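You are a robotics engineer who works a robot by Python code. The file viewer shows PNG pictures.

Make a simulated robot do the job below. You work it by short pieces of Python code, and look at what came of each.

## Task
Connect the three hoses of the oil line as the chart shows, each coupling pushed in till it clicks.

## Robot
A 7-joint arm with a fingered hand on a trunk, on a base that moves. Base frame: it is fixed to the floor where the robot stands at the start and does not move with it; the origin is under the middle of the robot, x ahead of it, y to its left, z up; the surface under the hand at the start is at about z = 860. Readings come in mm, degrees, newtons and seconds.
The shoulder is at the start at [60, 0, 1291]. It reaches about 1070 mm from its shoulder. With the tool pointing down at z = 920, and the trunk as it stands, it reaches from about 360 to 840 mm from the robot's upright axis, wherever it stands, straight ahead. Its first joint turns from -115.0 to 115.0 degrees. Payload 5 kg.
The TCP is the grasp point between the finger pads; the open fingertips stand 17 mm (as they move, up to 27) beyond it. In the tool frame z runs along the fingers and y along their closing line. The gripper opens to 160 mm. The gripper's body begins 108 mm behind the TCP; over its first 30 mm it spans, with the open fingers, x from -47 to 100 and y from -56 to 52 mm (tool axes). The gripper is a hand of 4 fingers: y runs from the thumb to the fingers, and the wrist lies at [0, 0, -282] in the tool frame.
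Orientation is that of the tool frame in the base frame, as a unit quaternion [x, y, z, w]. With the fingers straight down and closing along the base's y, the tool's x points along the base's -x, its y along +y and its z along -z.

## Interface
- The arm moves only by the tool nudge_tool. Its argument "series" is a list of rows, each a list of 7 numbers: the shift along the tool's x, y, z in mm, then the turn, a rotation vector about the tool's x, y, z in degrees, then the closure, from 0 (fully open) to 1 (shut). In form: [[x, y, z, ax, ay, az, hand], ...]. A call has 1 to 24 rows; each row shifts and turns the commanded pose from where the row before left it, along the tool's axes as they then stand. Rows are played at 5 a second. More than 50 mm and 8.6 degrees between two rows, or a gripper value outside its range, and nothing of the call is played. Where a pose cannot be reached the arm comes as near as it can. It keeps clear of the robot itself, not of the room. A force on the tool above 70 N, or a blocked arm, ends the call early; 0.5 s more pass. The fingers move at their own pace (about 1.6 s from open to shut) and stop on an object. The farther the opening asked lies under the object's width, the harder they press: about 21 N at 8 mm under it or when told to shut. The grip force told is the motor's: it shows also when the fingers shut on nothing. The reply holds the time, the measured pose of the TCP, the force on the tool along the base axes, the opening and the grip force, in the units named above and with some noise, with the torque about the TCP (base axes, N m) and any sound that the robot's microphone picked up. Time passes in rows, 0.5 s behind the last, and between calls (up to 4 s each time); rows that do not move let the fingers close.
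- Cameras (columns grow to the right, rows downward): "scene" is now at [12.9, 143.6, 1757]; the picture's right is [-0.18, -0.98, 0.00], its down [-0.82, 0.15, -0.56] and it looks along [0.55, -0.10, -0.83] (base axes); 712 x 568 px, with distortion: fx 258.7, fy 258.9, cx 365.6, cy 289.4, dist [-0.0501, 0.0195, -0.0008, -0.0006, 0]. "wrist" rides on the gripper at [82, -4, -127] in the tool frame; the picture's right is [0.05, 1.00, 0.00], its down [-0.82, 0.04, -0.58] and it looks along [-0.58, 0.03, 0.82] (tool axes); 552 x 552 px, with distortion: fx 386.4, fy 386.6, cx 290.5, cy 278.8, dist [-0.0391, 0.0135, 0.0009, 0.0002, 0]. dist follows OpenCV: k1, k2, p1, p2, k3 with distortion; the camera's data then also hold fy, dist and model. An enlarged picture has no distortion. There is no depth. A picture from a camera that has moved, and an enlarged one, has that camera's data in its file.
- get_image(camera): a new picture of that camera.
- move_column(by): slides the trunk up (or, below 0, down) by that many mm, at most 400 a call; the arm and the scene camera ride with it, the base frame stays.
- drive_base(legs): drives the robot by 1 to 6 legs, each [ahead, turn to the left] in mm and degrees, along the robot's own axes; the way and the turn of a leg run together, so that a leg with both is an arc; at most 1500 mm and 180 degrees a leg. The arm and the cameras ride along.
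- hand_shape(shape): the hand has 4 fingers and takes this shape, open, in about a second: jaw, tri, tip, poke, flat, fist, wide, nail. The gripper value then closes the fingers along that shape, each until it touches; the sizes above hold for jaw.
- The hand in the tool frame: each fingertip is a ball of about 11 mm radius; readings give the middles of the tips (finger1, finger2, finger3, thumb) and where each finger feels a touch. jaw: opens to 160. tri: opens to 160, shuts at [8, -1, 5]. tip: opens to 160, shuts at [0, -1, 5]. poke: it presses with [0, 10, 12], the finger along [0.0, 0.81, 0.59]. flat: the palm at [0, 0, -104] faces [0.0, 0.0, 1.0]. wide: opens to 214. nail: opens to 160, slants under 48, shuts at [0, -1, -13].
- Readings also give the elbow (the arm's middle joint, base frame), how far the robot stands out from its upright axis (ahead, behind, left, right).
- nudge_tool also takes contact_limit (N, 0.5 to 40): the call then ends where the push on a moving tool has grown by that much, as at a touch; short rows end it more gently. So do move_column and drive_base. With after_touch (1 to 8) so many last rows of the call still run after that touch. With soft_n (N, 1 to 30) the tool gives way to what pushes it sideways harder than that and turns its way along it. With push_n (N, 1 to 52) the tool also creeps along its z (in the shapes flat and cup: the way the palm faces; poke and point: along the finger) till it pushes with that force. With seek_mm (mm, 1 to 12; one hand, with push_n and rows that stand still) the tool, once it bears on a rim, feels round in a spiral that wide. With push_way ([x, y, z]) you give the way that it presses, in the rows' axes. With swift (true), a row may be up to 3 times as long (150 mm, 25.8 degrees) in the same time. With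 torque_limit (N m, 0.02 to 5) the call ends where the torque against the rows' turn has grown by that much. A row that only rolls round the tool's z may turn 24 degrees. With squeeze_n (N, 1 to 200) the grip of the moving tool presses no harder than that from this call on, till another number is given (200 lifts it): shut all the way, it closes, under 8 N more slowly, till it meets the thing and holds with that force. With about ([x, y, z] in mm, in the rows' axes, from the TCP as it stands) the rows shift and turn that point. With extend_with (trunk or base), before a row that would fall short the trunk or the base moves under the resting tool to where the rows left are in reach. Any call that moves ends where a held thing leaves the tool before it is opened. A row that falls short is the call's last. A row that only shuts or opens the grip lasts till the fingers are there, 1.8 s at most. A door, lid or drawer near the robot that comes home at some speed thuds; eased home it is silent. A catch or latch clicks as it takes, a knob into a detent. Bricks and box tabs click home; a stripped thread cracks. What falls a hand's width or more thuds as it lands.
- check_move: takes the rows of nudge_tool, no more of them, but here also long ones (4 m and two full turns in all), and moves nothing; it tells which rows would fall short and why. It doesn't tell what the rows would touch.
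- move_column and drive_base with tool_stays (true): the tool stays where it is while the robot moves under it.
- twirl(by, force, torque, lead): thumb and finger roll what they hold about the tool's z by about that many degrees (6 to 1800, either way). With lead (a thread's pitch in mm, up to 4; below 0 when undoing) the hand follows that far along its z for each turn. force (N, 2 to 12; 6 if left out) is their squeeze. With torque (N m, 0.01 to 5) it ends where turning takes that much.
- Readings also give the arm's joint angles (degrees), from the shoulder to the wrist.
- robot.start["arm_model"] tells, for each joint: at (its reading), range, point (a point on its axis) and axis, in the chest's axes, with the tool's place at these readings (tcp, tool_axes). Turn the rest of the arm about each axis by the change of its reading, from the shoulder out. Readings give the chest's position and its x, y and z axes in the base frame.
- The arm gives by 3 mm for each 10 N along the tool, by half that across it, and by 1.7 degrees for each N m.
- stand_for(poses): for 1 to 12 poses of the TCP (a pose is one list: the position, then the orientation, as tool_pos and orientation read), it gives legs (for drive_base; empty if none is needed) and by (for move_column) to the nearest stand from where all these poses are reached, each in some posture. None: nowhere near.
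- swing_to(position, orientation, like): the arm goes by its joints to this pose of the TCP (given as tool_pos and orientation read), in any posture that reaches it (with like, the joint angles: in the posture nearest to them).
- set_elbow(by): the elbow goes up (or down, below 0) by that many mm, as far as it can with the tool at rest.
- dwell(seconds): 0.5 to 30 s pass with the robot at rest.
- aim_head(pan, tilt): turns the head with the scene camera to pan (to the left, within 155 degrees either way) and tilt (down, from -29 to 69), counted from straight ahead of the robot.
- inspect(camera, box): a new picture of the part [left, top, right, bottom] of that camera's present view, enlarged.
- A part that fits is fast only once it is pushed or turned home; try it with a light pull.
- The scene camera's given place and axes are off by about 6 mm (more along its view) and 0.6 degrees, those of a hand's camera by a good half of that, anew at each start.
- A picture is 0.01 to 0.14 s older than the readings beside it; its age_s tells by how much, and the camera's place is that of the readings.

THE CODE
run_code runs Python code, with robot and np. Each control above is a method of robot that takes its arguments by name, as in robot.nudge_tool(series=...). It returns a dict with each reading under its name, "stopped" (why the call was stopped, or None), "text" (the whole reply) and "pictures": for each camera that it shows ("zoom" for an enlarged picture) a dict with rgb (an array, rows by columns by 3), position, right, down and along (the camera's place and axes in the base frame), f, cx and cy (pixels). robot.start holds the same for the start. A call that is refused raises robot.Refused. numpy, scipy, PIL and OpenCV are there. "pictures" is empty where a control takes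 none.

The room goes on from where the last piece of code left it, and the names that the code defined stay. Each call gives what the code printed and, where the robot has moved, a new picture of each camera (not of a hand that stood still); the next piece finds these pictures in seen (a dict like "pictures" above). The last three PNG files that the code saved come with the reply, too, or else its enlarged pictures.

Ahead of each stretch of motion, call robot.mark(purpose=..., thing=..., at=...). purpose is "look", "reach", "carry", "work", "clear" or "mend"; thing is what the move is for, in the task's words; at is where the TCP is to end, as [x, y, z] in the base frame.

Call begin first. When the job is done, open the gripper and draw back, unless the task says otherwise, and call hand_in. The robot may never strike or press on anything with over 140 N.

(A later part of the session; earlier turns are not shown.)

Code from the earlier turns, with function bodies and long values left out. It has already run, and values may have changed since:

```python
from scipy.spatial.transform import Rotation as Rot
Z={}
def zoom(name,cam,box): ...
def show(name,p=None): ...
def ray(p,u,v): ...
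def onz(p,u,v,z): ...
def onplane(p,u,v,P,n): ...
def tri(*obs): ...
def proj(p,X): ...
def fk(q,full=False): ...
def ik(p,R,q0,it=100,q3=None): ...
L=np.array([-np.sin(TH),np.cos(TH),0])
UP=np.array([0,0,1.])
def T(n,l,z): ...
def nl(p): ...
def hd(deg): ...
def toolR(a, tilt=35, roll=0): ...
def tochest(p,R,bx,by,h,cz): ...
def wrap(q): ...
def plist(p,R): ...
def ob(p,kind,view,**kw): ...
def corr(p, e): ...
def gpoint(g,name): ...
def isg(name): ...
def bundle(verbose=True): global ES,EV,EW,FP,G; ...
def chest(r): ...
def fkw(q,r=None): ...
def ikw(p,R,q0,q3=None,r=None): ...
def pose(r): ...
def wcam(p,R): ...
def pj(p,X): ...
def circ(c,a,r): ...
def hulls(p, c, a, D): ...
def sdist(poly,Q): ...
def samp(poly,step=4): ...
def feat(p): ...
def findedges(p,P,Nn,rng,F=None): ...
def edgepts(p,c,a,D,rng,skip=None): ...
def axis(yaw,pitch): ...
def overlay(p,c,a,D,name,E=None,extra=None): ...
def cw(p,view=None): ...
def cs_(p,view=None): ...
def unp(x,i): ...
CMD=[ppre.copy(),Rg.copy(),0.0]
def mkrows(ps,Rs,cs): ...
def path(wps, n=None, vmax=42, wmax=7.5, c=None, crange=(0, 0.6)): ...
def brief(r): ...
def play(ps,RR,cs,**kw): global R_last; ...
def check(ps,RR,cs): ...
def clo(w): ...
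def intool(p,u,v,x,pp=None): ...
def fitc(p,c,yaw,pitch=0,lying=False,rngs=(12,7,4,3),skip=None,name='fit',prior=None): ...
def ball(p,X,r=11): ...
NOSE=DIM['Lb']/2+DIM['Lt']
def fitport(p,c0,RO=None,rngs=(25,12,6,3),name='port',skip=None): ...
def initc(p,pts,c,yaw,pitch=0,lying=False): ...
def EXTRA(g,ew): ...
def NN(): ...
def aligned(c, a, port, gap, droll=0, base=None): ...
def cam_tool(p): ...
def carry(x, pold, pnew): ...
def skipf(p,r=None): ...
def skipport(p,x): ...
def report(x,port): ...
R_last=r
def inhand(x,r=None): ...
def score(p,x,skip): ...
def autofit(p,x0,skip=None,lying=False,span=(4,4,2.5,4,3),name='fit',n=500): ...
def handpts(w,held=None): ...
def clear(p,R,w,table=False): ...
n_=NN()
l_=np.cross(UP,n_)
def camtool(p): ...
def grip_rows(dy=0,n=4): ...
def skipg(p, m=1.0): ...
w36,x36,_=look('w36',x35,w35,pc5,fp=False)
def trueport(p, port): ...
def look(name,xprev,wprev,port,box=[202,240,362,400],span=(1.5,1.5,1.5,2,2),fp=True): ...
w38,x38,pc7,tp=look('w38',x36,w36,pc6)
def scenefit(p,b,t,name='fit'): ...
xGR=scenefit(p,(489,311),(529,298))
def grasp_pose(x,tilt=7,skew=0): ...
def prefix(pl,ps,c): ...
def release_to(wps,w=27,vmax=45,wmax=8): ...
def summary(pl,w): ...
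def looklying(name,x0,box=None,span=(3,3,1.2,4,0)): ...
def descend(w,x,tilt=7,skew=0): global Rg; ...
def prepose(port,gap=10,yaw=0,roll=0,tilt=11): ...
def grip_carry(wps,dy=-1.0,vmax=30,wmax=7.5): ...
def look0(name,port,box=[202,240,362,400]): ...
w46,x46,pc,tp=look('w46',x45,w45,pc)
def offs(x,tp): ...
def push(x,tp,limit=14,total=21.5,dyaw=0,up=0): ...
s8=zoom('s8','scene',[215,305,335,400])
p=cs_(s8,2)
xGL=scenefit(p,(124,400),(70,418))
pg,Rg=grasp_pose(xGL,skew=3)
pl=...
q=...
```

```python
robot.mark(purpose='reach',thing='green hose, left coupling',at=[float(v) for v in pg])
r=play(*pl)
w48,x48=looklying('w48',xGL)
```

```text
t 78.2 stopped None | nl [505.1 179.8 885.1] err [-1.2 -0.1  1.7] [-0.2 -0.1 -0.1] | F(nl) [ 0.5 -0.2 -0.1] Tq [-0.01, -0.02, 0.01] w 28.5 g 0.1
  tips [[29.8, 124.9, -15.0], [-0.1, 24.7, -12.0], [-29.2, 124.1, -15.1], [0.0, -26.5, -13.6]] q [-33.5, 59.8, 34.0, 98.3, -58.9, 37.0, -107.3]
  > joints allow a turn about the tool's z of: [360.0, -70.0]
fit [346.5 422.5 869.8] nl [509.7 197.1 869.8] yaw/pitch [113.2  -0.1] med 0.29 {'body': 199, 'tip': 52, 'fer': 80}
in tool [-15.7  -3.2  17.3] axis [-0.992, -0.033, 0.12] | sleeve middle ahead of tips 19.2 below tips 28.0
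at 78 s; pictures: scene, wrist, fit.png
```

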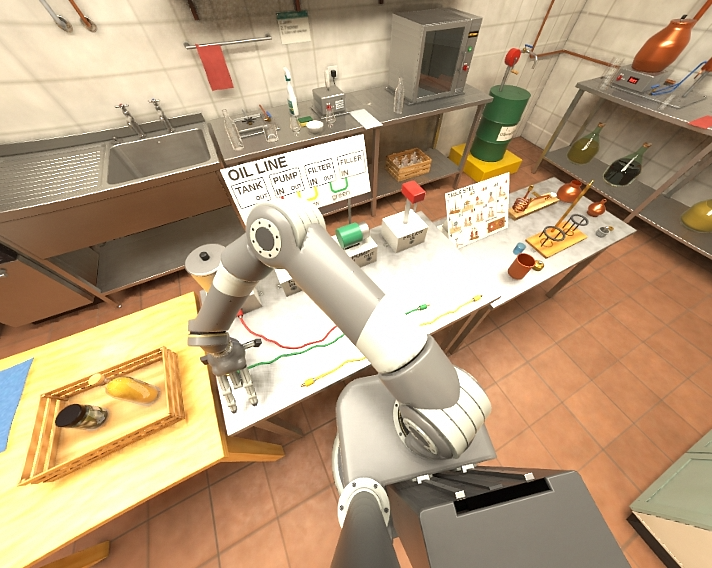

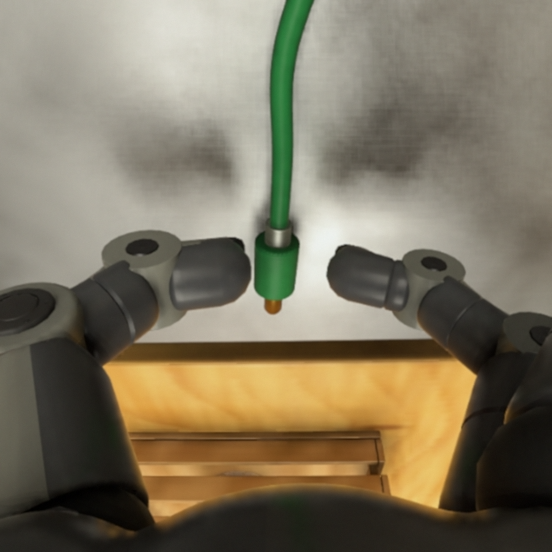

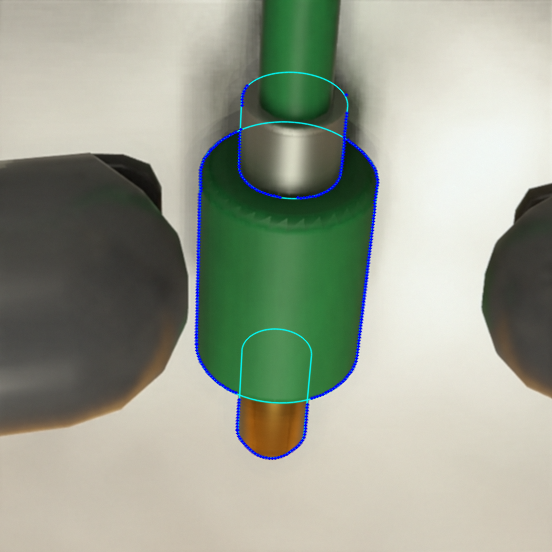

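```python
BN=np.array([0,-0.3,-12.3])
def descend(w,x,tilt=7,skew=0,back=21.5):
    global Rg
    pt,_=camtool(w);bias=pt-CMD[0]
    a=hd(x[3]);Rg=toolR(hd(x[3]+skew),tilt,0)
    pg=x[:3]-a*back+UP*1.8-Rg@BN-bias
    h=CMD[0][2]-pg[2];hs=[v for v in (h-4,h-9,h-14,h-19,h-24) if v>5]+[4,2,0.5,-1,-2.3,-3.6,-4.9]
    ps=np.array([pg+UP*v for v in hs])
    r=play(ps,np.array([Rg]*len(ps)),[clo(24)]*len(ps),contact_limit=2.5)
    CMD[1]=Rg.copy()
    p_,R_=pose(r);print('tip heights',((np.array(r['fingertips'])@R_.T+p_)[:,2]-860.3).round(1));return r
r=descend(w48,x48,skew=3,back=22.8)
w49,x49=looklying('w49',x48,span=(1.5,1.5,1,2,0))
```

```text
t 80.6 stopped stopped in row 9: the force on the tool changed by as much as was asked; the commanded pose now lies on the row's line, as far along as the tool got | nl [508.8 177.  859.3] err [-1.2  0.5  6. ] [-0.2 -0.1 -0.3] | F(nl) [-0.2 -0.1  1.5] Tq [-0.04, 0.02, 0.0] w 23.9 g 0.0
  tips [[29.3, 124.8, -15.8], [-0.3, 22.8, -12.3], [-30.3, 121.7, -12.4], [-0.5, -24.8, -14.0]] q [-33.8, 62.8, 32.7, 96.8, -59.9, 35.4, -107.8]
  > touch: [-, [6.5, 15.4, -0.6], -, [8.6, -15.8, -1.9]]
  > joints allow a turn about the tool's z of: [360.0, -70.0]
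  > stopped in row 9: the force on the tool changed by as much as was asked; the commanded pose now lies on the row's line, as far along as the tool got
tip heights [11.3 11.3 14.9 12.9]
fit [347.3 423.1 869.4] nl [510.6 197.2 869.4] yaw/pitch [113.3  -0.2] med 0.44 {'body': 214, 'tip': 45, 'fer': 97}
in tool [-21.4  -0.5  -7.7] axis [-0.992, -0.045, 0.12] | sleeve middle ahead of tips 21.4 below tips 2.9
at 81 s; pictures: scene, wrist, fit.png
```

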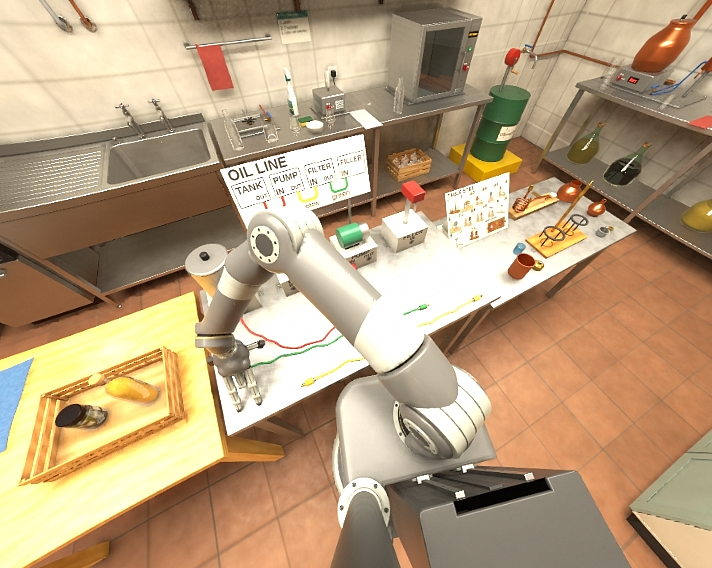

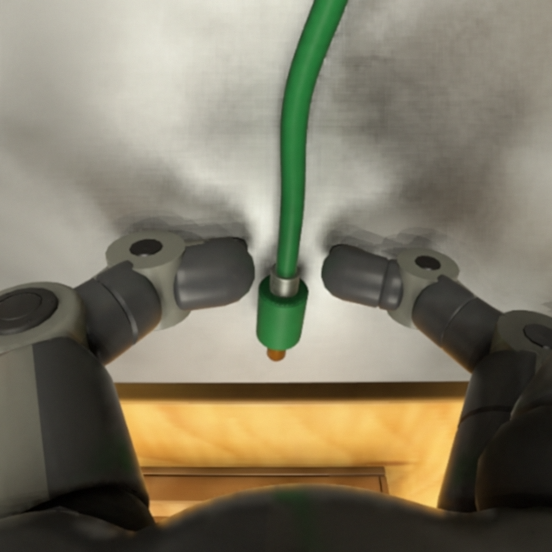

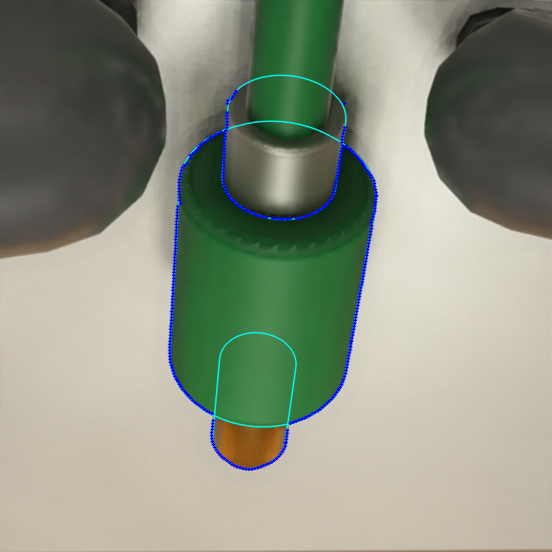

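```python
port=gpoint(G,'filtOut')+l_*-1.2;ppi,Ri=prepose(port,10,0)
pl=grip_carry([(T(545,150,930),toolR(hd(95),8)),(T(610,10,945),toolR(hd(60),9)),(T(645,-125,915),toolR(hd(36),10)),(ppi,Ri)],dy=0,vmax=36)
summary(pl,2);print(robot.check_move(series=mkrows(*pl)[:24])['text'])
robot.mark(purpose='carry',thing='green hose coupling to FILTER OUT',at=[float(v) for v in ppi])
r=play(*pl)
w50,x50,pc,tp=look0('w50',port)
```

```text
20 rows; clearances [145.3, 145.3, 145.3, 145.3, 145.3, 145.4, 138.6, 127.0, 118.0, 110.3, 102.9, 100.6, 93.9, 84.3, 79.5, 75.9, 71.8, 46.4, 29.5, 21.4]
every row is in reach
fingertips at the last pose, as now bent (base frame): [[573.0, 270.0, 901.0], [650.0, 195.0, 902.0], [627.0, 297.0, 908.0], [673.0, 154.0, 904.0]]
t 85.1 stopped None | nl [ 664.7 -172.4  889.2] err [-0.3 -0.  -0.8] [-0.2 -0.1 -0.1] | F(nl) [ 0.5 -0.3 -0.3] Tq [0.01, 0.01, 0.02] w 0.0 g 9.7
  tips [[30.0, 94.0, 5.0], [-0.3, 9.7, -11.0], [-28.8, 98.2, 3.8], [1.2, -14.8, -13.7]] q [-13.5, 51.3, 11.8, 104.7, -41.8, 19.4, -57.1]
  > touch: [-, -, -, [-11.0, -9.8, -11.6]]
  > joints allow a turn about the tool's z of: [330.0, -130.0]
fit [683.1 186.  900. ] nl [ 686.1 -174.5  900. ] yaw/pitch [30.   1.4] med 0.3 {'body': 105, 'tip': 36, 'fer': 17}
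in tool [-23.1  -2.1  -6.6] axis [-0.986, 0.011, 0.167] | sleeve middle ahead of tips 24.2 below tips 1.8
port [718.4 207.9 899.2] nl [ 727.6 -172.8  899.2] shift [-0.2  0.8  0.8] R 12.76 med 0.02 105
nose rel port (ahead,left,up) [-8.51, -1.43, -0.58] yaw err 0.6 pitch 1.37
at 85 s; pictures: scene, wrist, fit.png, port.png, w50.png
```

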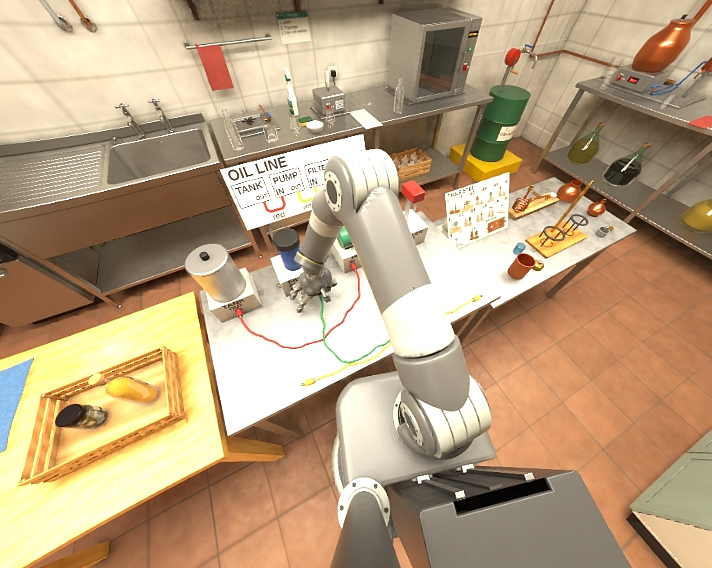

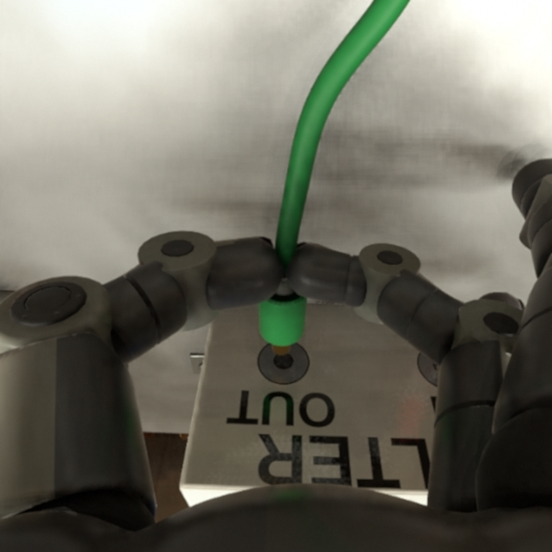

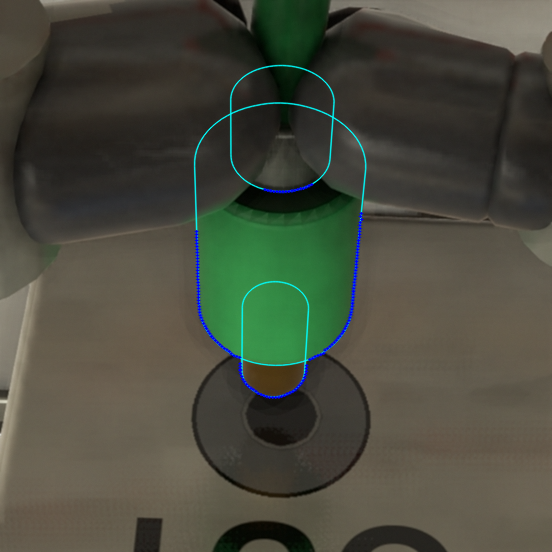

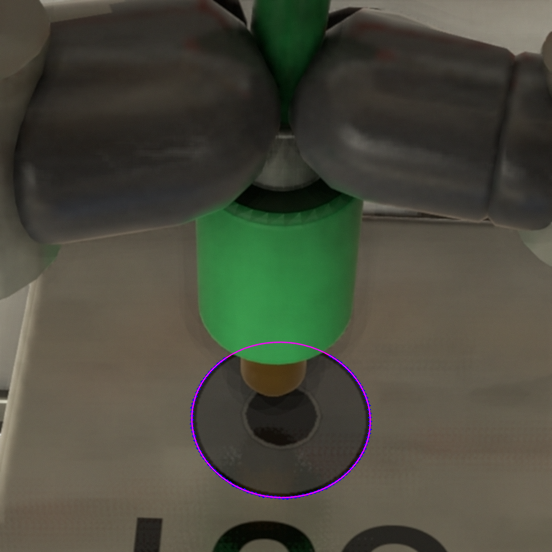

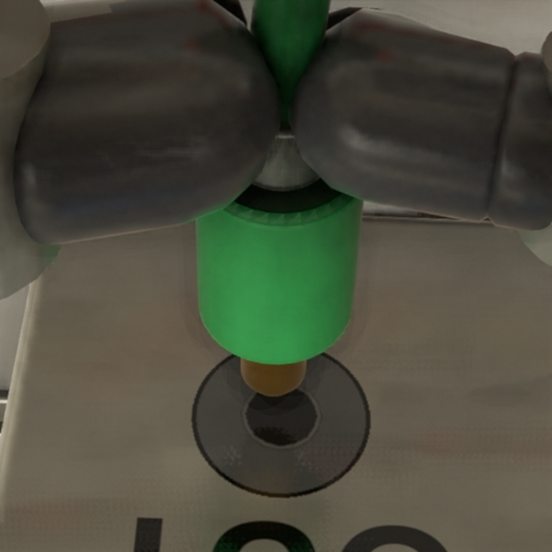

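```python
def aligned2(x,tp,gap,yaw=0,droll=0):
    a=axis(*x[3:]);t=hd(G['th']+yaw);v=np.cross(a,t);dR=Rot.from_rotvec(v/(np.linalg.norm(v)+1e-12)*np.arcsin(np.linalg.norm(v))).as_matrix()
    dR=Rot.from_rotvec(t*np.radians(droll)).as_matrix()@dR
    cn=tp-n_*gap-t*NOSE
    return cn+dR@(CMD[0]-x[:3]),dR@CMD[1]
pa,Ra=aligned2(x50,tp,3.2,yaw=1.5)
robot.mark(purpose='work',thing='green hose coupling into FILTER OUT',at=[float(v) for v in pa+n_*19])
r=play(*path([(pa,Ra)],n=2))
w51,x51,pc,tp=look('w51',x50,w50,pc)
g,le,u=offs(x51,tp)
for dy in (0,3,4,5):
    dR=Rot.from_euler('z',dy,degrees=True).as_matrix();print(dy,clear(T(692.5,nl(CMD[0])[1],890),dR@CMD[1],2))
```

```text
t 86.0 stopped None | nl [ 669.4 -171.4  891.5] err [-0.7  0.3 -0.3] [-0.3  0.2  0.1] | F(nl) [-0.8  0.9 -0.3] Tq [0.02, 0.0, 0.02] w 0.0 g 9.4
  tips [[29.9, 94.9, 4.0], [-0.3, 9.7, -11.0], [-29.8, 93.6, 4.1], [1.2, -14.8, -13.7]] q [-11.4, 52.2, 14.5, 102.4, -41.9, 23.6, -61.3]
  > touch: [-, -, -, [-11.4, -9.9, -11.3]]
  > joints allow a turn about the tool's z of: [330.0, -130.0]
fit [687.2 188.4 899.7] nl [ 690.8 -174.4  899.7] yaw/pitch [30.8 -0.1] med 0.27 {'body': 95, 'tip': 36, 'fer': 9}
in tool [-22.5  -3.4  -4.6] axis [-0.986, 0.009, 0.164] | sleeve middle ahead of tips 23.9 below tips 3.8
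port [718.9 207.1 898.4] nl [ 727.7 -173.8  898.4] shift [ 0.1 -1.  -0.8] R 12.76 med 0.03 99
nose rel port (ahead,left,up) [-3.83, 0.08, -1.08] yaw err 1.47 pitch -0.12
0 (-4.6, 'filt', 'f32')
3 (0.4, 'filt', 'f32')
4 (2.1, 'filt', 'f32')
5 (3.8, 'filt', 'f32')
at 86 s; pictures: scene, wrist, fit.png, port.png, w51.png
```

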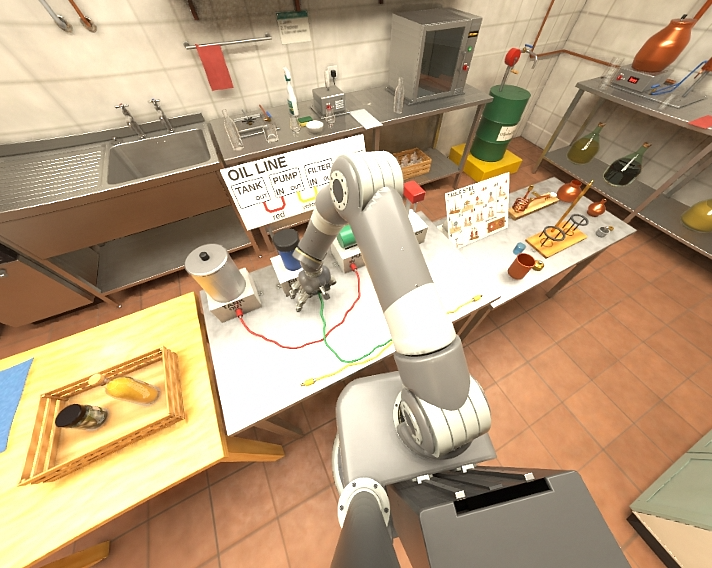

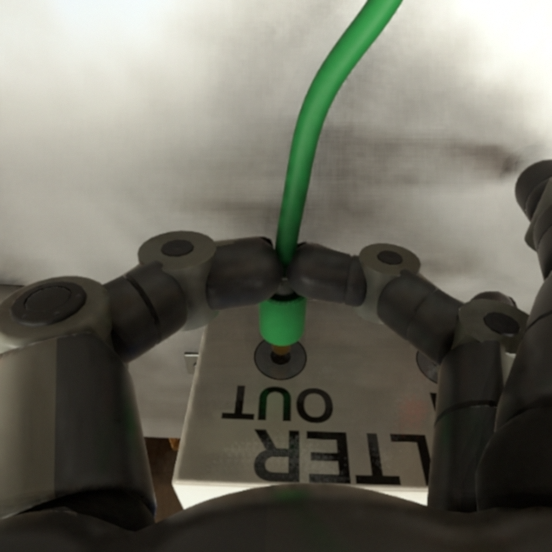

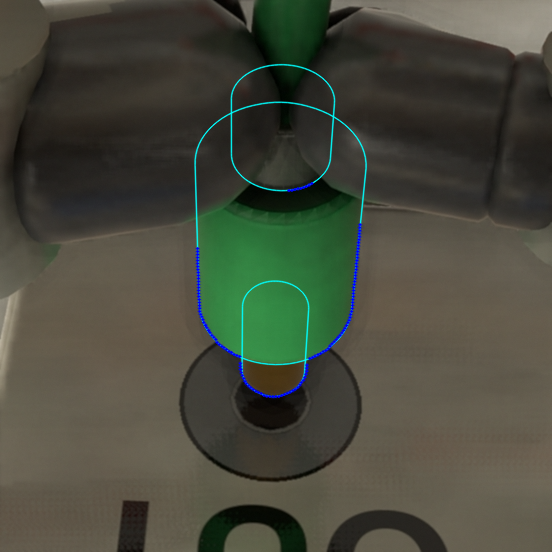

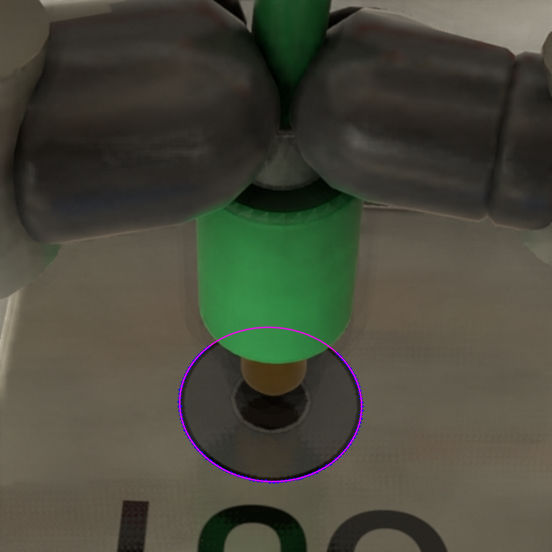

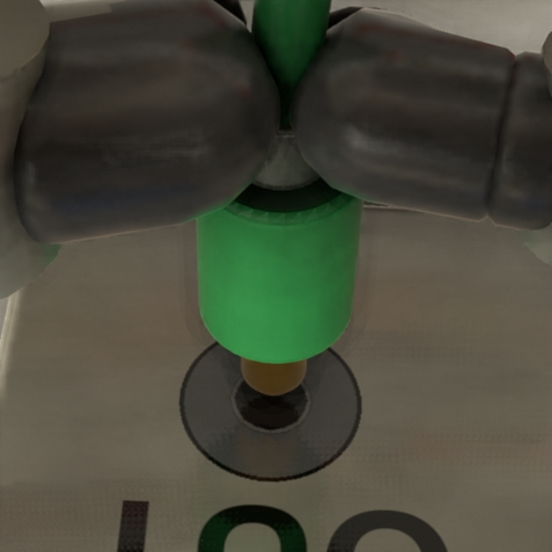

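```python
r=push(x51,tp,dyaw=4,total=22.5,up=-0.25)
zoom('w52','wrist',[202,240,362,400]);show('w52')
zoom('s9','scene',[290,300,410,395]);show('s9')
```

```text
t 88.2 stopped stopped in row 8: the force on the tool changed by as much as was asked; the commanded pose now lies on the row's line, as far along as the tool got | nl [ 675.  -171.3  892.3] err [-21.4   0.6  -0.4] [-0.1  0.3 -0.8] | F(nl) [-4.2 -0.9  0.2] Tq [0.06, -0.04, -0.05] w 0.0 g 21.4
  tips [[29.9, 94.9, 4.0], [0.5, 9.9, -12.1], [-29.8, 93.6, 4.1], [0.4, -14.0, -14.3]] q [-9.7, 52.8, 16.2, 101.4, -42.7, 24.5, -65.2]
  > touch: [-, -, -, [-9.6, -10.3, -12.1]]
  > joints allow a turn about the tool's z of: [330.0, -120.0]
  > stopped in row 8: the force on the tool changed by as much as was asked; the commanded pose now lies on the row's line, as far along as the tool got
at 88 s; pictures: scene, wrist, w52.png, s9.png
```

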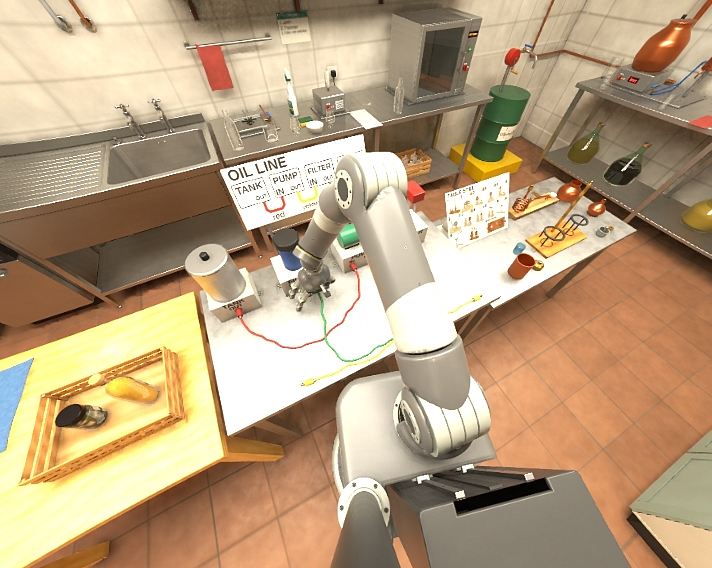

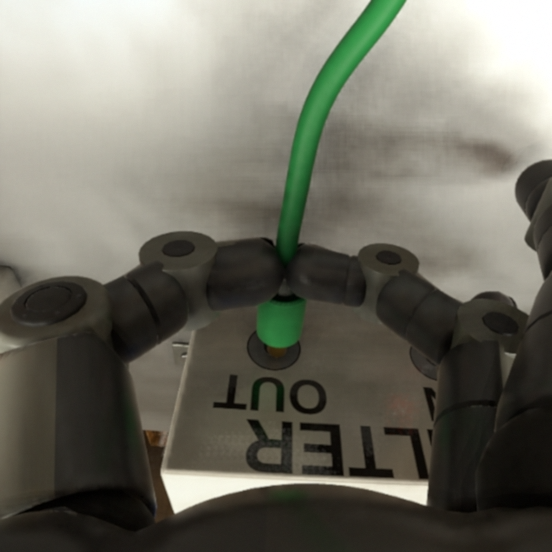

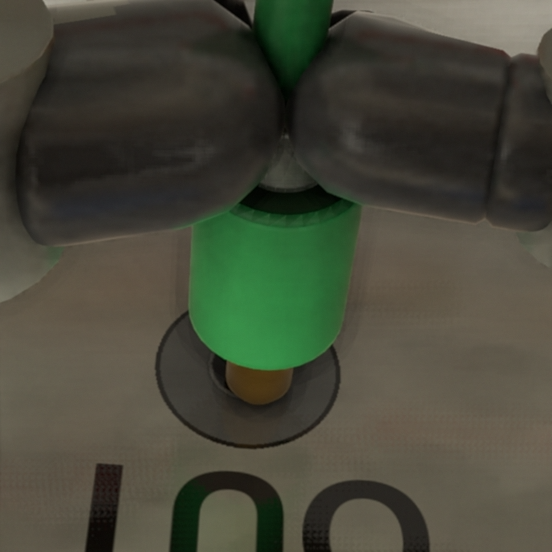

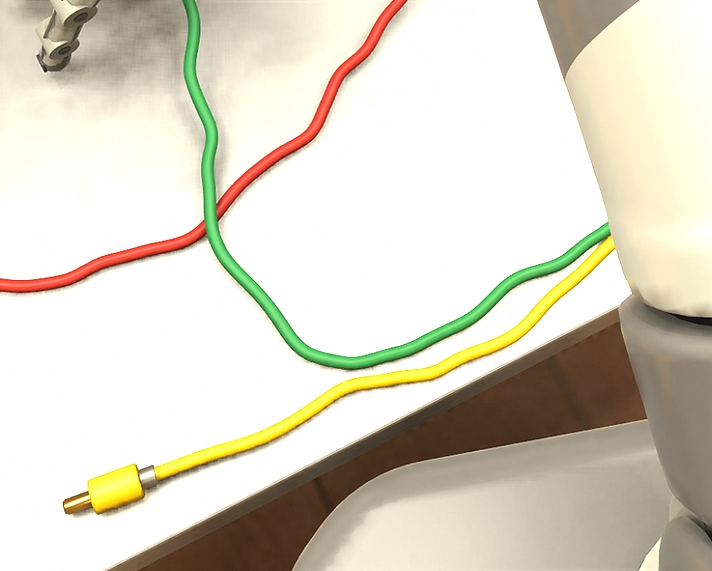

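```python
w52=Z['w52'];p=cw(w52)
x52=autofit(p,carry(x51,cw(w51),p),skipf(p),span=(2,2,2,3,3),n=300);inhand(x52)
pc2,_=fitport(p,pc,RO=12.76,rngs=(16,8,3),skip=skipport(p,x52));tp2=trueport(p,pc2);report(x52,tp2)
def touchoff(p,x,pc):
    nose=x[:3]+axis(*x[3:])*NOSE;q=onplane(p,*pj(p,nose)[0],pc,n_);print('if touching: left, up',round((q-pc)@l_,2),round((q-pc)[2],2))
touchoff(p,x52,pc2)
for w_,x_ in [(w38,x38),(w46,x46),(w51,x51),(w36,x36),(w52,x52)]:
    q=cw(w_);Rc=np.column_stack([q['right'],q['down'],q['along']]);print('nose in cam',(Rc.T@(x_[:3]+axis(*x_[3:])*NOSE-q['position'])).round(2).tolist(),'mid',(Rc.T@(x_[:3]-q['position'])).round(2).tolist())
```

```text
fit [690.7 193.4 902. ] nl [ 696.3 -171.8  902. ] yaw/pitch [31.3  0.9] med 0.19 {'body': 99, 'tip': 37, 'fer': 10}
in tool [-22.6  -2.   -6.1] axis [-0.988, -0.039, 0.147] | sleeve middle ahead of tips 23.8 below tips 3.6
port [718.6 208.9 897.8] nl [ 728.3 -172.1  897.8] shift [ 0.6  1.7 -0.6] R 12.76 med 0.02 90
nose rel port (ahead,left,up) [1.01, 1.43, 2.18] yaw err 1.89 pitch 0.88
if touching: left, up 1.39 2.95
nose in cam [-2.92, 31.93, 179.41] mid [-2.87, 11.34, 158.27]
nose in cam [-1.31, 32.32, 178.23] mid [-1.75, 11.57, 157.25]
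nose in cam [-4.47, 33.09, 180.04] mid [-3.34, 12.15, 159.27]
nose in cam [-2.28, 31.59, 178.63] mid [-2.56, 11.4, 157.1]
nose in cam [-6.44, 33.79, 177.66] mid [-3.87, 12.57, 157.31]
at 88 s; pictures: fit.png, port.png
```

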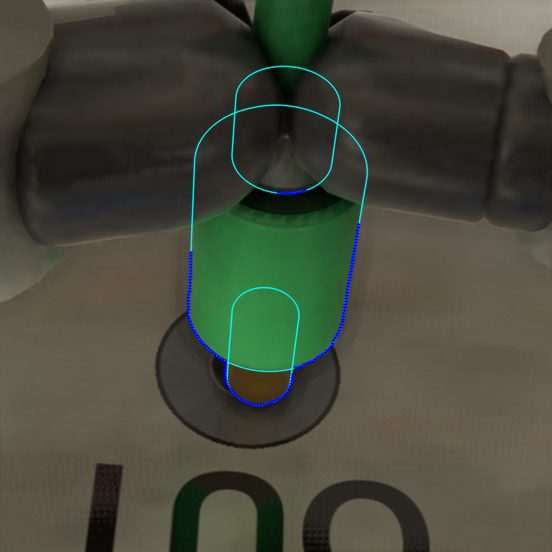

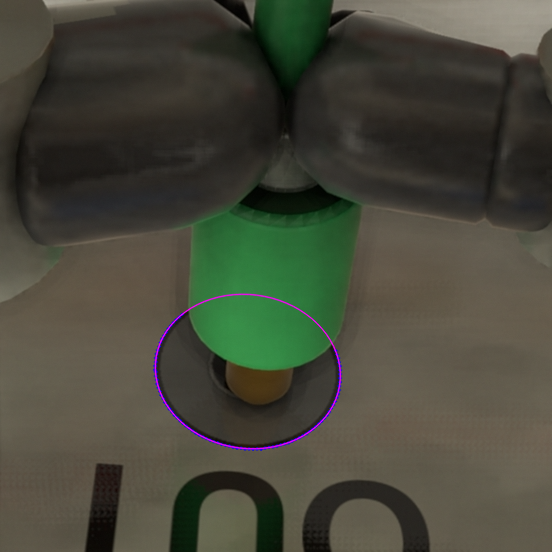

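```python
p0=CMD[0].copy();Rn=CMD[1].copy();print(np.degrees(Rot.from_matrix(Rn@Ra.T).as_rotvec()),np.degrees(Rot.from_matrix(pose(R_last)[1]@Ra.T).as_rotvec()))
Rm=pose(R_last)[1];dz=Rot.from_matrix(Rm@Ra.T).as_rotvec()[2];CMD[1]=Rot.from_rotvec([0,0,dz]).as_matrix()@Ra
r=play(np.array([p0-n_*2.5,p0-n_*4.0-UP*1.4-l_*0.3]),np.array([CMD[1],Ra]),[1.0]*2)
w53,x53,pc,tp=look('w53',x51,w51,pc2)
def nosecam(w_,x_):
    q=cw(w_);Rc=np.column_stack([q['right'],q['down'],q['along']]);print('nose in cam',(Rc.T@(x_[:3]+axis(*x_[3:])*NOSE-q['position'])).round(2).tolist(),'mid',(Rc.T@(x_[:3]-q['position'])).round(2).tolist())
nosecam(w53,x53);touchoff(cw(w53),x53,pc)
```

```text
[0.  0.  3.8] [-0.1  0.3  3.2]
t 89.0 stopped None | nl [ 673.2 -173.6  891.9] err [ 2.2 -2.   1. ] [0.1 0.1 0.5] | F(nl) [-0.  -0.1 -1.1] Tq [-0.01, 0.01, 0.04] w 0.0 g 9.1
  tips [[30.1, 93.5, 4.8], [0.5, 9.9, -12.1], [-29.8, 93.6, 4.1], [0.4, -14.0, -14.3]] q [-10.7, 52.5, 15.1, 101.9, -42.0, 23.8, -62.3]
  > touch: [-, -, -, [-10.6, -10.3, -10.9]]
  > joints allow a turn about the tool's z of: [330.0, -120.0]
fit [689.2 190.9 900.4] nl [ 693.9 -173.2  900.4] yaw/pitch [32.  -0.2] med 0.22 {'body': 91, 'tip': 36, 'fer': 6}
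in tool [-21.8  -0.   -5. ] axis [-0.985, 0.021, 0.17] | sleeve middle ahead of tips 23.4 below tips 4.3
port [718.1 207.9 897.5] nl [ 727.3 -172.7  897.5] shift [-1.  -0.6 -0.2] R 12.76 med 0.03 93
nose rel port (ahead,left,up) [-0.44, 0.86, 0.33] yaw err 2.6 pitch -0.24
nose in cam [-3.9, 33.49, 179.06] mid [-3.06, 12.59, 158.23]
if touching: left, up 0.9 0.02
at 89 s; pictures: scene, wrist, fit.png, port.png, w53.png
```

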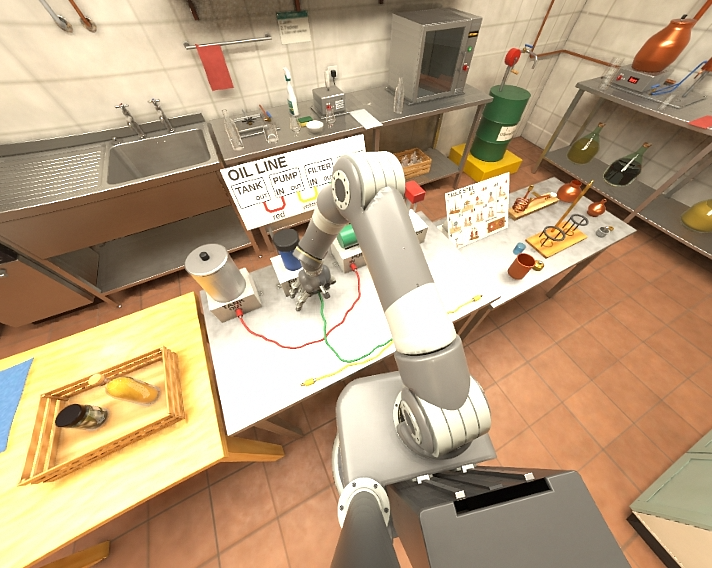

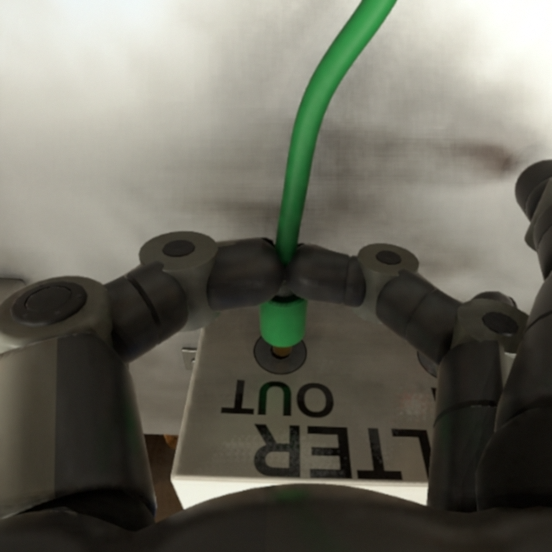

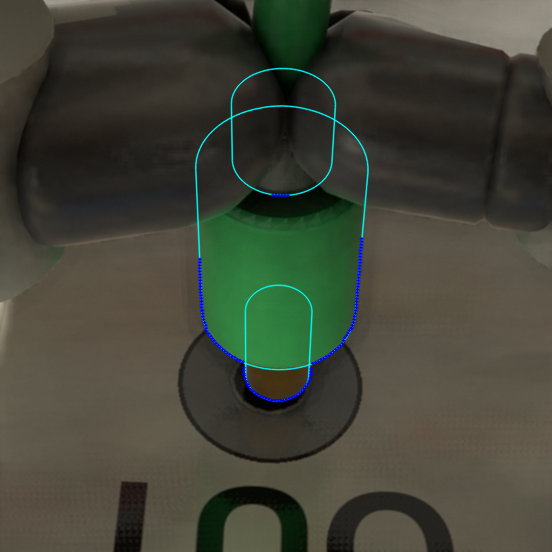

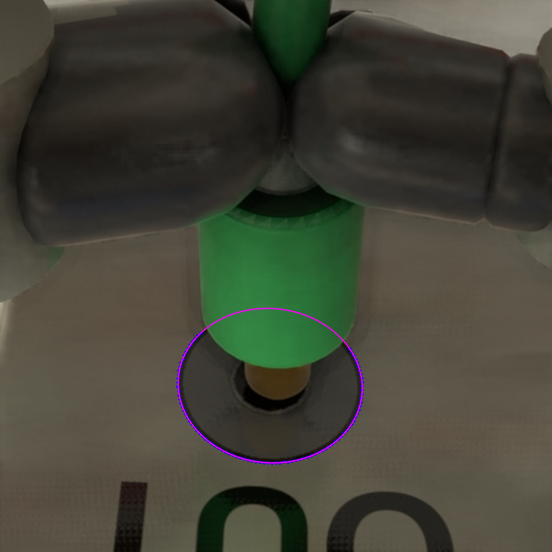

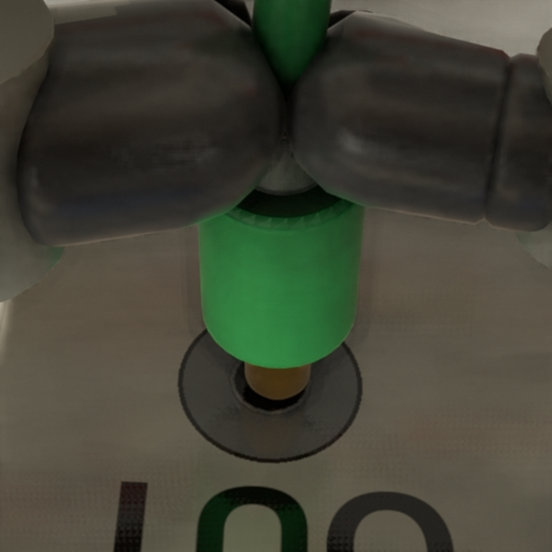

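```python
def push1(x,tp,up=0,left=0,depth=9,limit=6.5):
    g,le,u=offs(x,tp);p0=CMD[0]-l_*(le-left)-UP*(u-up);R0=CMD[1].copy()
    ds=[min(0.8,max(-g-1.5,-0.3))]+[-g+v for v in (-1,0.8,2.6,4.6,6.8) if -g+v>1 and v<depth]+[-g+depth]
    r=play(np.array([p0+n_*d for d in ds]),np.array([R0]*len(ds)),[1.0]*len(ds),contact_limit=limit)
    CMD[1]=R0;return r
def push2(dist=14,dyaw=0,limit=15):
    p0=CMD[0].copy();R0=CMD[1].copy();ps=[];Rs=[]
    for d in [v for v in (2,4.5,7,9.2,11.2,13) if v<dist-0.5]+[dist]:
        dR=Rot.from_euler('z',dyaw*np.clip(d/5.5,0,1),degrees=True).as_matrix()
        piv=p0+n_*d+R0@np.array([-2,-1,-11.]);ps.append(piv+dR@(p0+n_*d-piv));Rs.append(dR@R0)
    r=play(np.array(ps),np.array(Rs),[1.0]*len(ps),contact_limit=limit)
    if r['stopped']:
        Rm=pose(r)[1];CMD[1]=min(Rs,key=lambda R:Rot.from_matrix(R.T@Rm).magnitude())
    return r
r=push1(x53,tp,up=-0.45,depth=10.5)
zoom('w54','wrist',[202,240,362,400]);show('w54')
```

```text
t 90.7 stopped None | nl [ 681.5 -171.5  889.8] err [-0.4  0.9 -0.3] [-0.1  0.2  0.6] | F(nl) [-2.2  0.3 -0.2] Tq [0.03, -0.05, -0.05] w 0.0 g 18.4
  tips [[30.4, 94.0, 4.9], [0.5, 9.9, -12.1], [-30.1, 94.9, 5.2], [0.5, -15.8, -13.2]] q [-10.5, 53.6, 15.7, 99.8, -42.0, 25.2, -63.5]
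  > touch: [-, -, -, [-9.4, -9.5, -11.5]]
  > joints allow a turn about the tool's z of: [330.0, -120.0]
at 91 s; pictures: scene, wrist, w54.png
```

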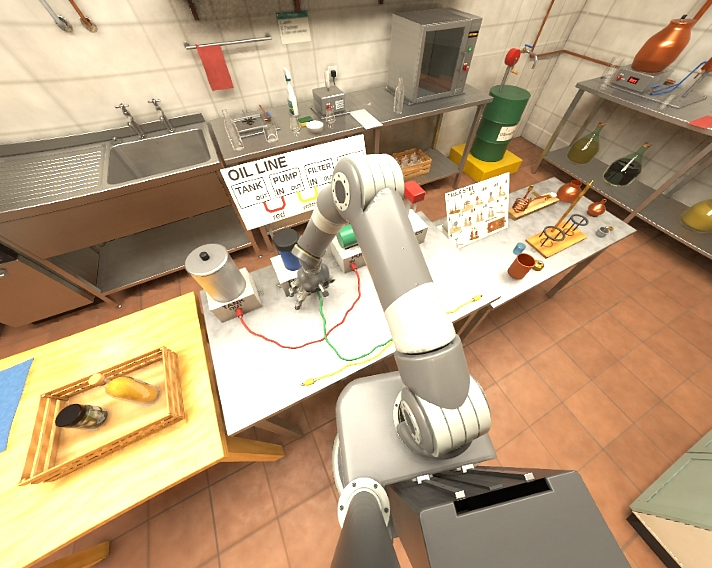

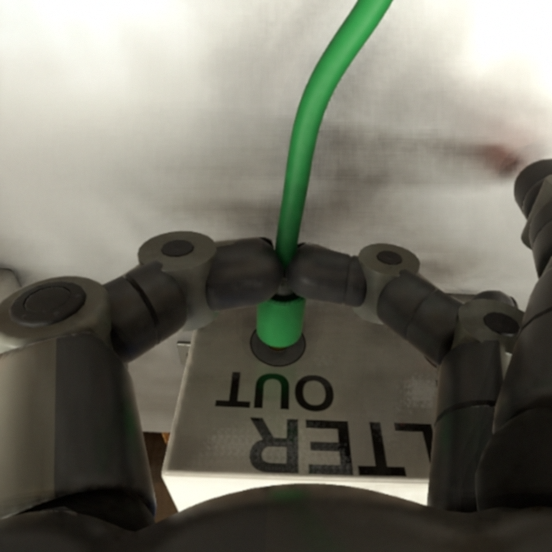

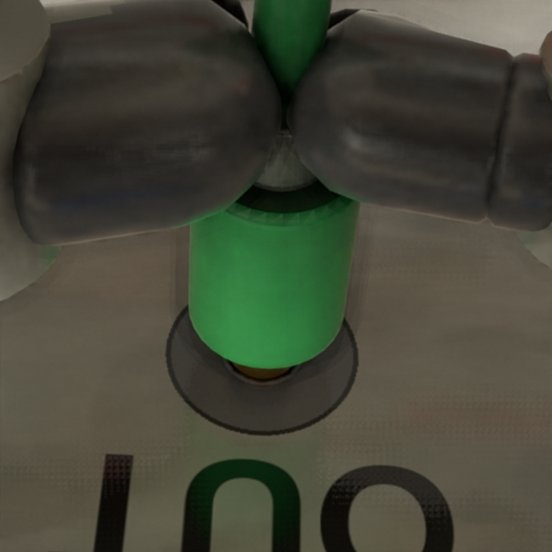

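```python
r=push2(dist=16,dyaw=3.2)
zoom('w55','wrist',[202,240,362,400]);show('w55')
```

```text
t 92.9 stopped stopped in row 7: the force on the tool changed by as much as was asked; the commanded pose now lies on the row's line, as far along as the tool got | nl [ 690.3 -172.6  889.2] err [-7.5 -0.1 -0.9] [-0.4  0.1  0.1] | F(nl) [-5.7 -0.9  1.3] Tq [0.02, -0.09, -0.1] w 0.0 g 21.3
  tips [[30.4, 94.0, 4.9], [0.5, 9.9, -12.1], [-30.1, 94.9, 5.2], [0.2, -13.7, -13.8]] q [-9.6, 54.6, 16.7, 98.0, -42.9, 26.6, -66.8]
  > touch: [-, -, -, [-10.2, -9.5, -12.0]]
  > joints allow a turn about the tool's z of: [330.0, -120.0]
  > heard: snap
  > stopped in row 7: the force on the tool changed by as much as was asked; the commanded pose now lies on the row's line, as far along as the tool got
at 93 s; pictures: scene, wrist, w55.png
```

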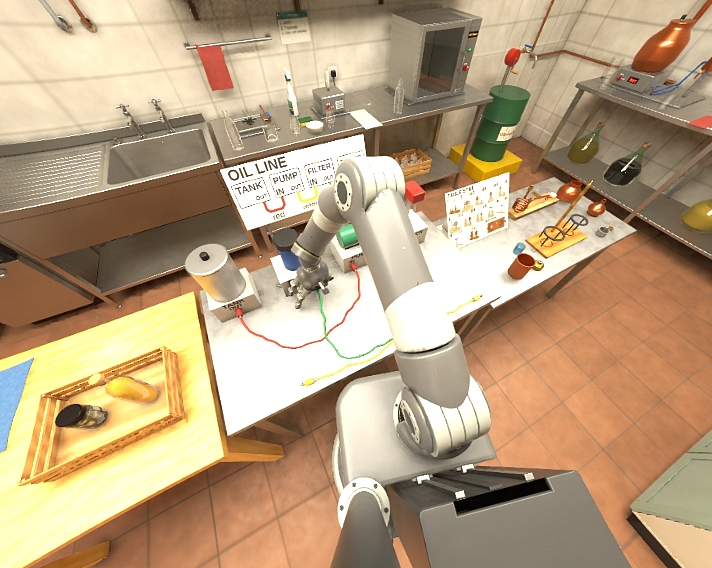

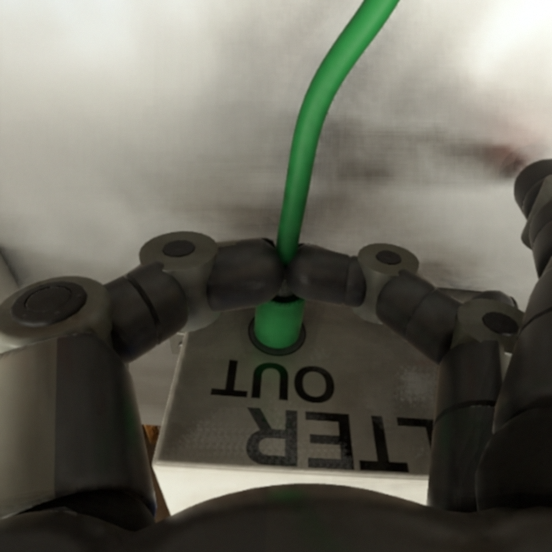

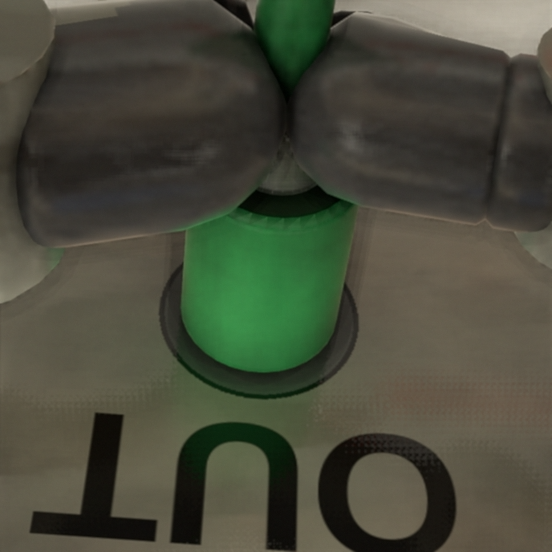

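```python
pg,Rg=grasp_pose(xGR)
pl=release_to([(CMD[0]-n_*35+UP*45,toolR(hd(30),9)),(T(535,-330,955),toolR(hd(-20),8)),(pg+UP*60+L*25,toolR(hd(xGR[3]+6),7))])
summary(pl,27);print(robot.check_move(series=mkrows(*pl)[:24])['text'])
robot.mark(purpose='reach',thing='green hose, right coupling',at=[float(v) for v in pg])
r=play(*pl)
```

```text
16 rows; clearances [9.5, 11.1, 23.5, 38.0, 42.9, 47.2, 51.4, 56.4, 65.7, 80.9, 83.9, 97.5, 113.9, 133.1, 151.0, 157.8]
every row is in reach
fingertips at the last pose, as now bent (base frame): [[685.0, -127.0, 913.0], [623.0, -192.0, 934.0], [714.0, -179.0, 921.0], [603.0, -202.0, 936.0]]
t 97.8 stopped None | nl [ 437.7 -474.5  920. ] err [ 3.9 -2.3  0.6] [0.  0.2 0.5] | F(nl) [-0.3 -0.1 -0.1] Tq [-0.01, 0.01, -0.02] w 27.5 g 0.1
  tips [[30.2, 122.4, -12.3], [0.0, 24.2, -12.6], [-29.9, 125.1, -14.9], [0.6, -27.4, -13.6]] q [9.3, 38.4, -5.6, 126.9, -16.0, 13.7, -20.9]
  > joints allow a turn about the tool's z of: [280.0, -190.0]
at 98 s; pictures: scene, wrist
```

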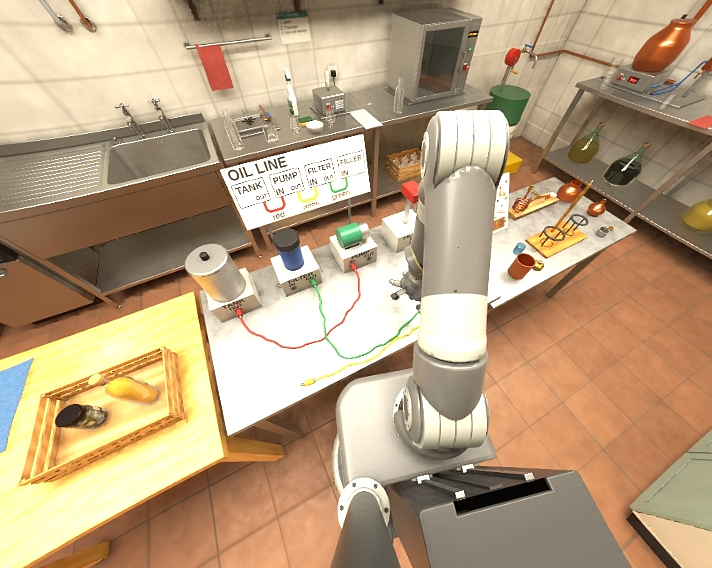

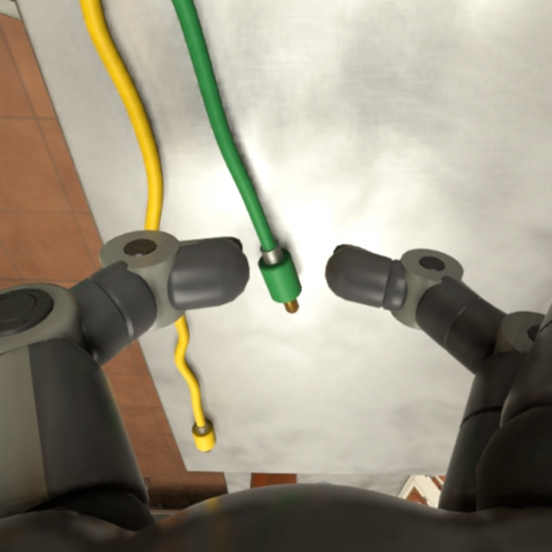

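```python
W8=seen['wrist'];p=cw(W8)
c0=onz(p,280,279,869.8);t0=onz(p,294,309,869.8)
w56,x56=looklying('w56',np.r_[c0,np.degrees(np.arctan2(*(t0-c0)[1::-1])),0])
pg,Rg=grasp_pose(x56)
for u,v in [(92,0),(125,85),(148,150),(155,200),(152,230),(183,325),(180,360),(196,390),(200,420)]:
    X=onz(p,u,v,864);print(nl(X),Rg.T@(X-pg))
wy=zoom('wy','wrist',[160,390,252,482]);py=cw(wy);c0=onz(p,203,436,869.8);print(nl(c0))
xYR=autofit(py,np.r_[c0,-60,0],lying=True,span=(3,5,1,5,0),name='fy')
```

```text
fit [ 640.  -248.4  869.6] nl [ 434.7 -531.3  869.6] yaw/pitch [-44.  -0.] med 0.23 {'body': 154, 'tip': 42, 'fer': 71}
in tool [-50.4  -1.7  56.8] axis [-0.946, 0.302, 0.114] | sleeve middle ahead of tips 55.9 below tips 63.4
[ 362.2 -400.1  864. ] [125.1 -32.7 -20. ]
[ 367.2 -430.   864. ] [ 95.2 -36.3 -16.3]
[ 371.  -458.8  864. ] [ 66.7 -40.8 -12.8]
[ 368.9 -485.9  864. ] [ 41.5 -50.5  -9.7]
[ 363.4 -504.9  864. ] [ 25.  -61.2  -7.7]
[ 368.2 -583.7  864. ] [-51.3 -79.    1.7]
[ 359.5 -624.1  864. ] [-87.3 -98.8   6.1]
[ 366.  -665.2  864. ] [-128.3 -104.2   11.1]
[ 362.7 -715.8  864. ] [-175.5 -121.7   16.9]
[ 364.  -735.3  869.8]
fit [ 678.6 -457.1  870.2] nl [ 365.6 -732.   870.2] yaw/pitch [-60.8  -0.1] med 0.18 {'body': 129, 'tip': 15, 'fer': 65}
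at 98 s; pictures: fit.png, fy.png
```

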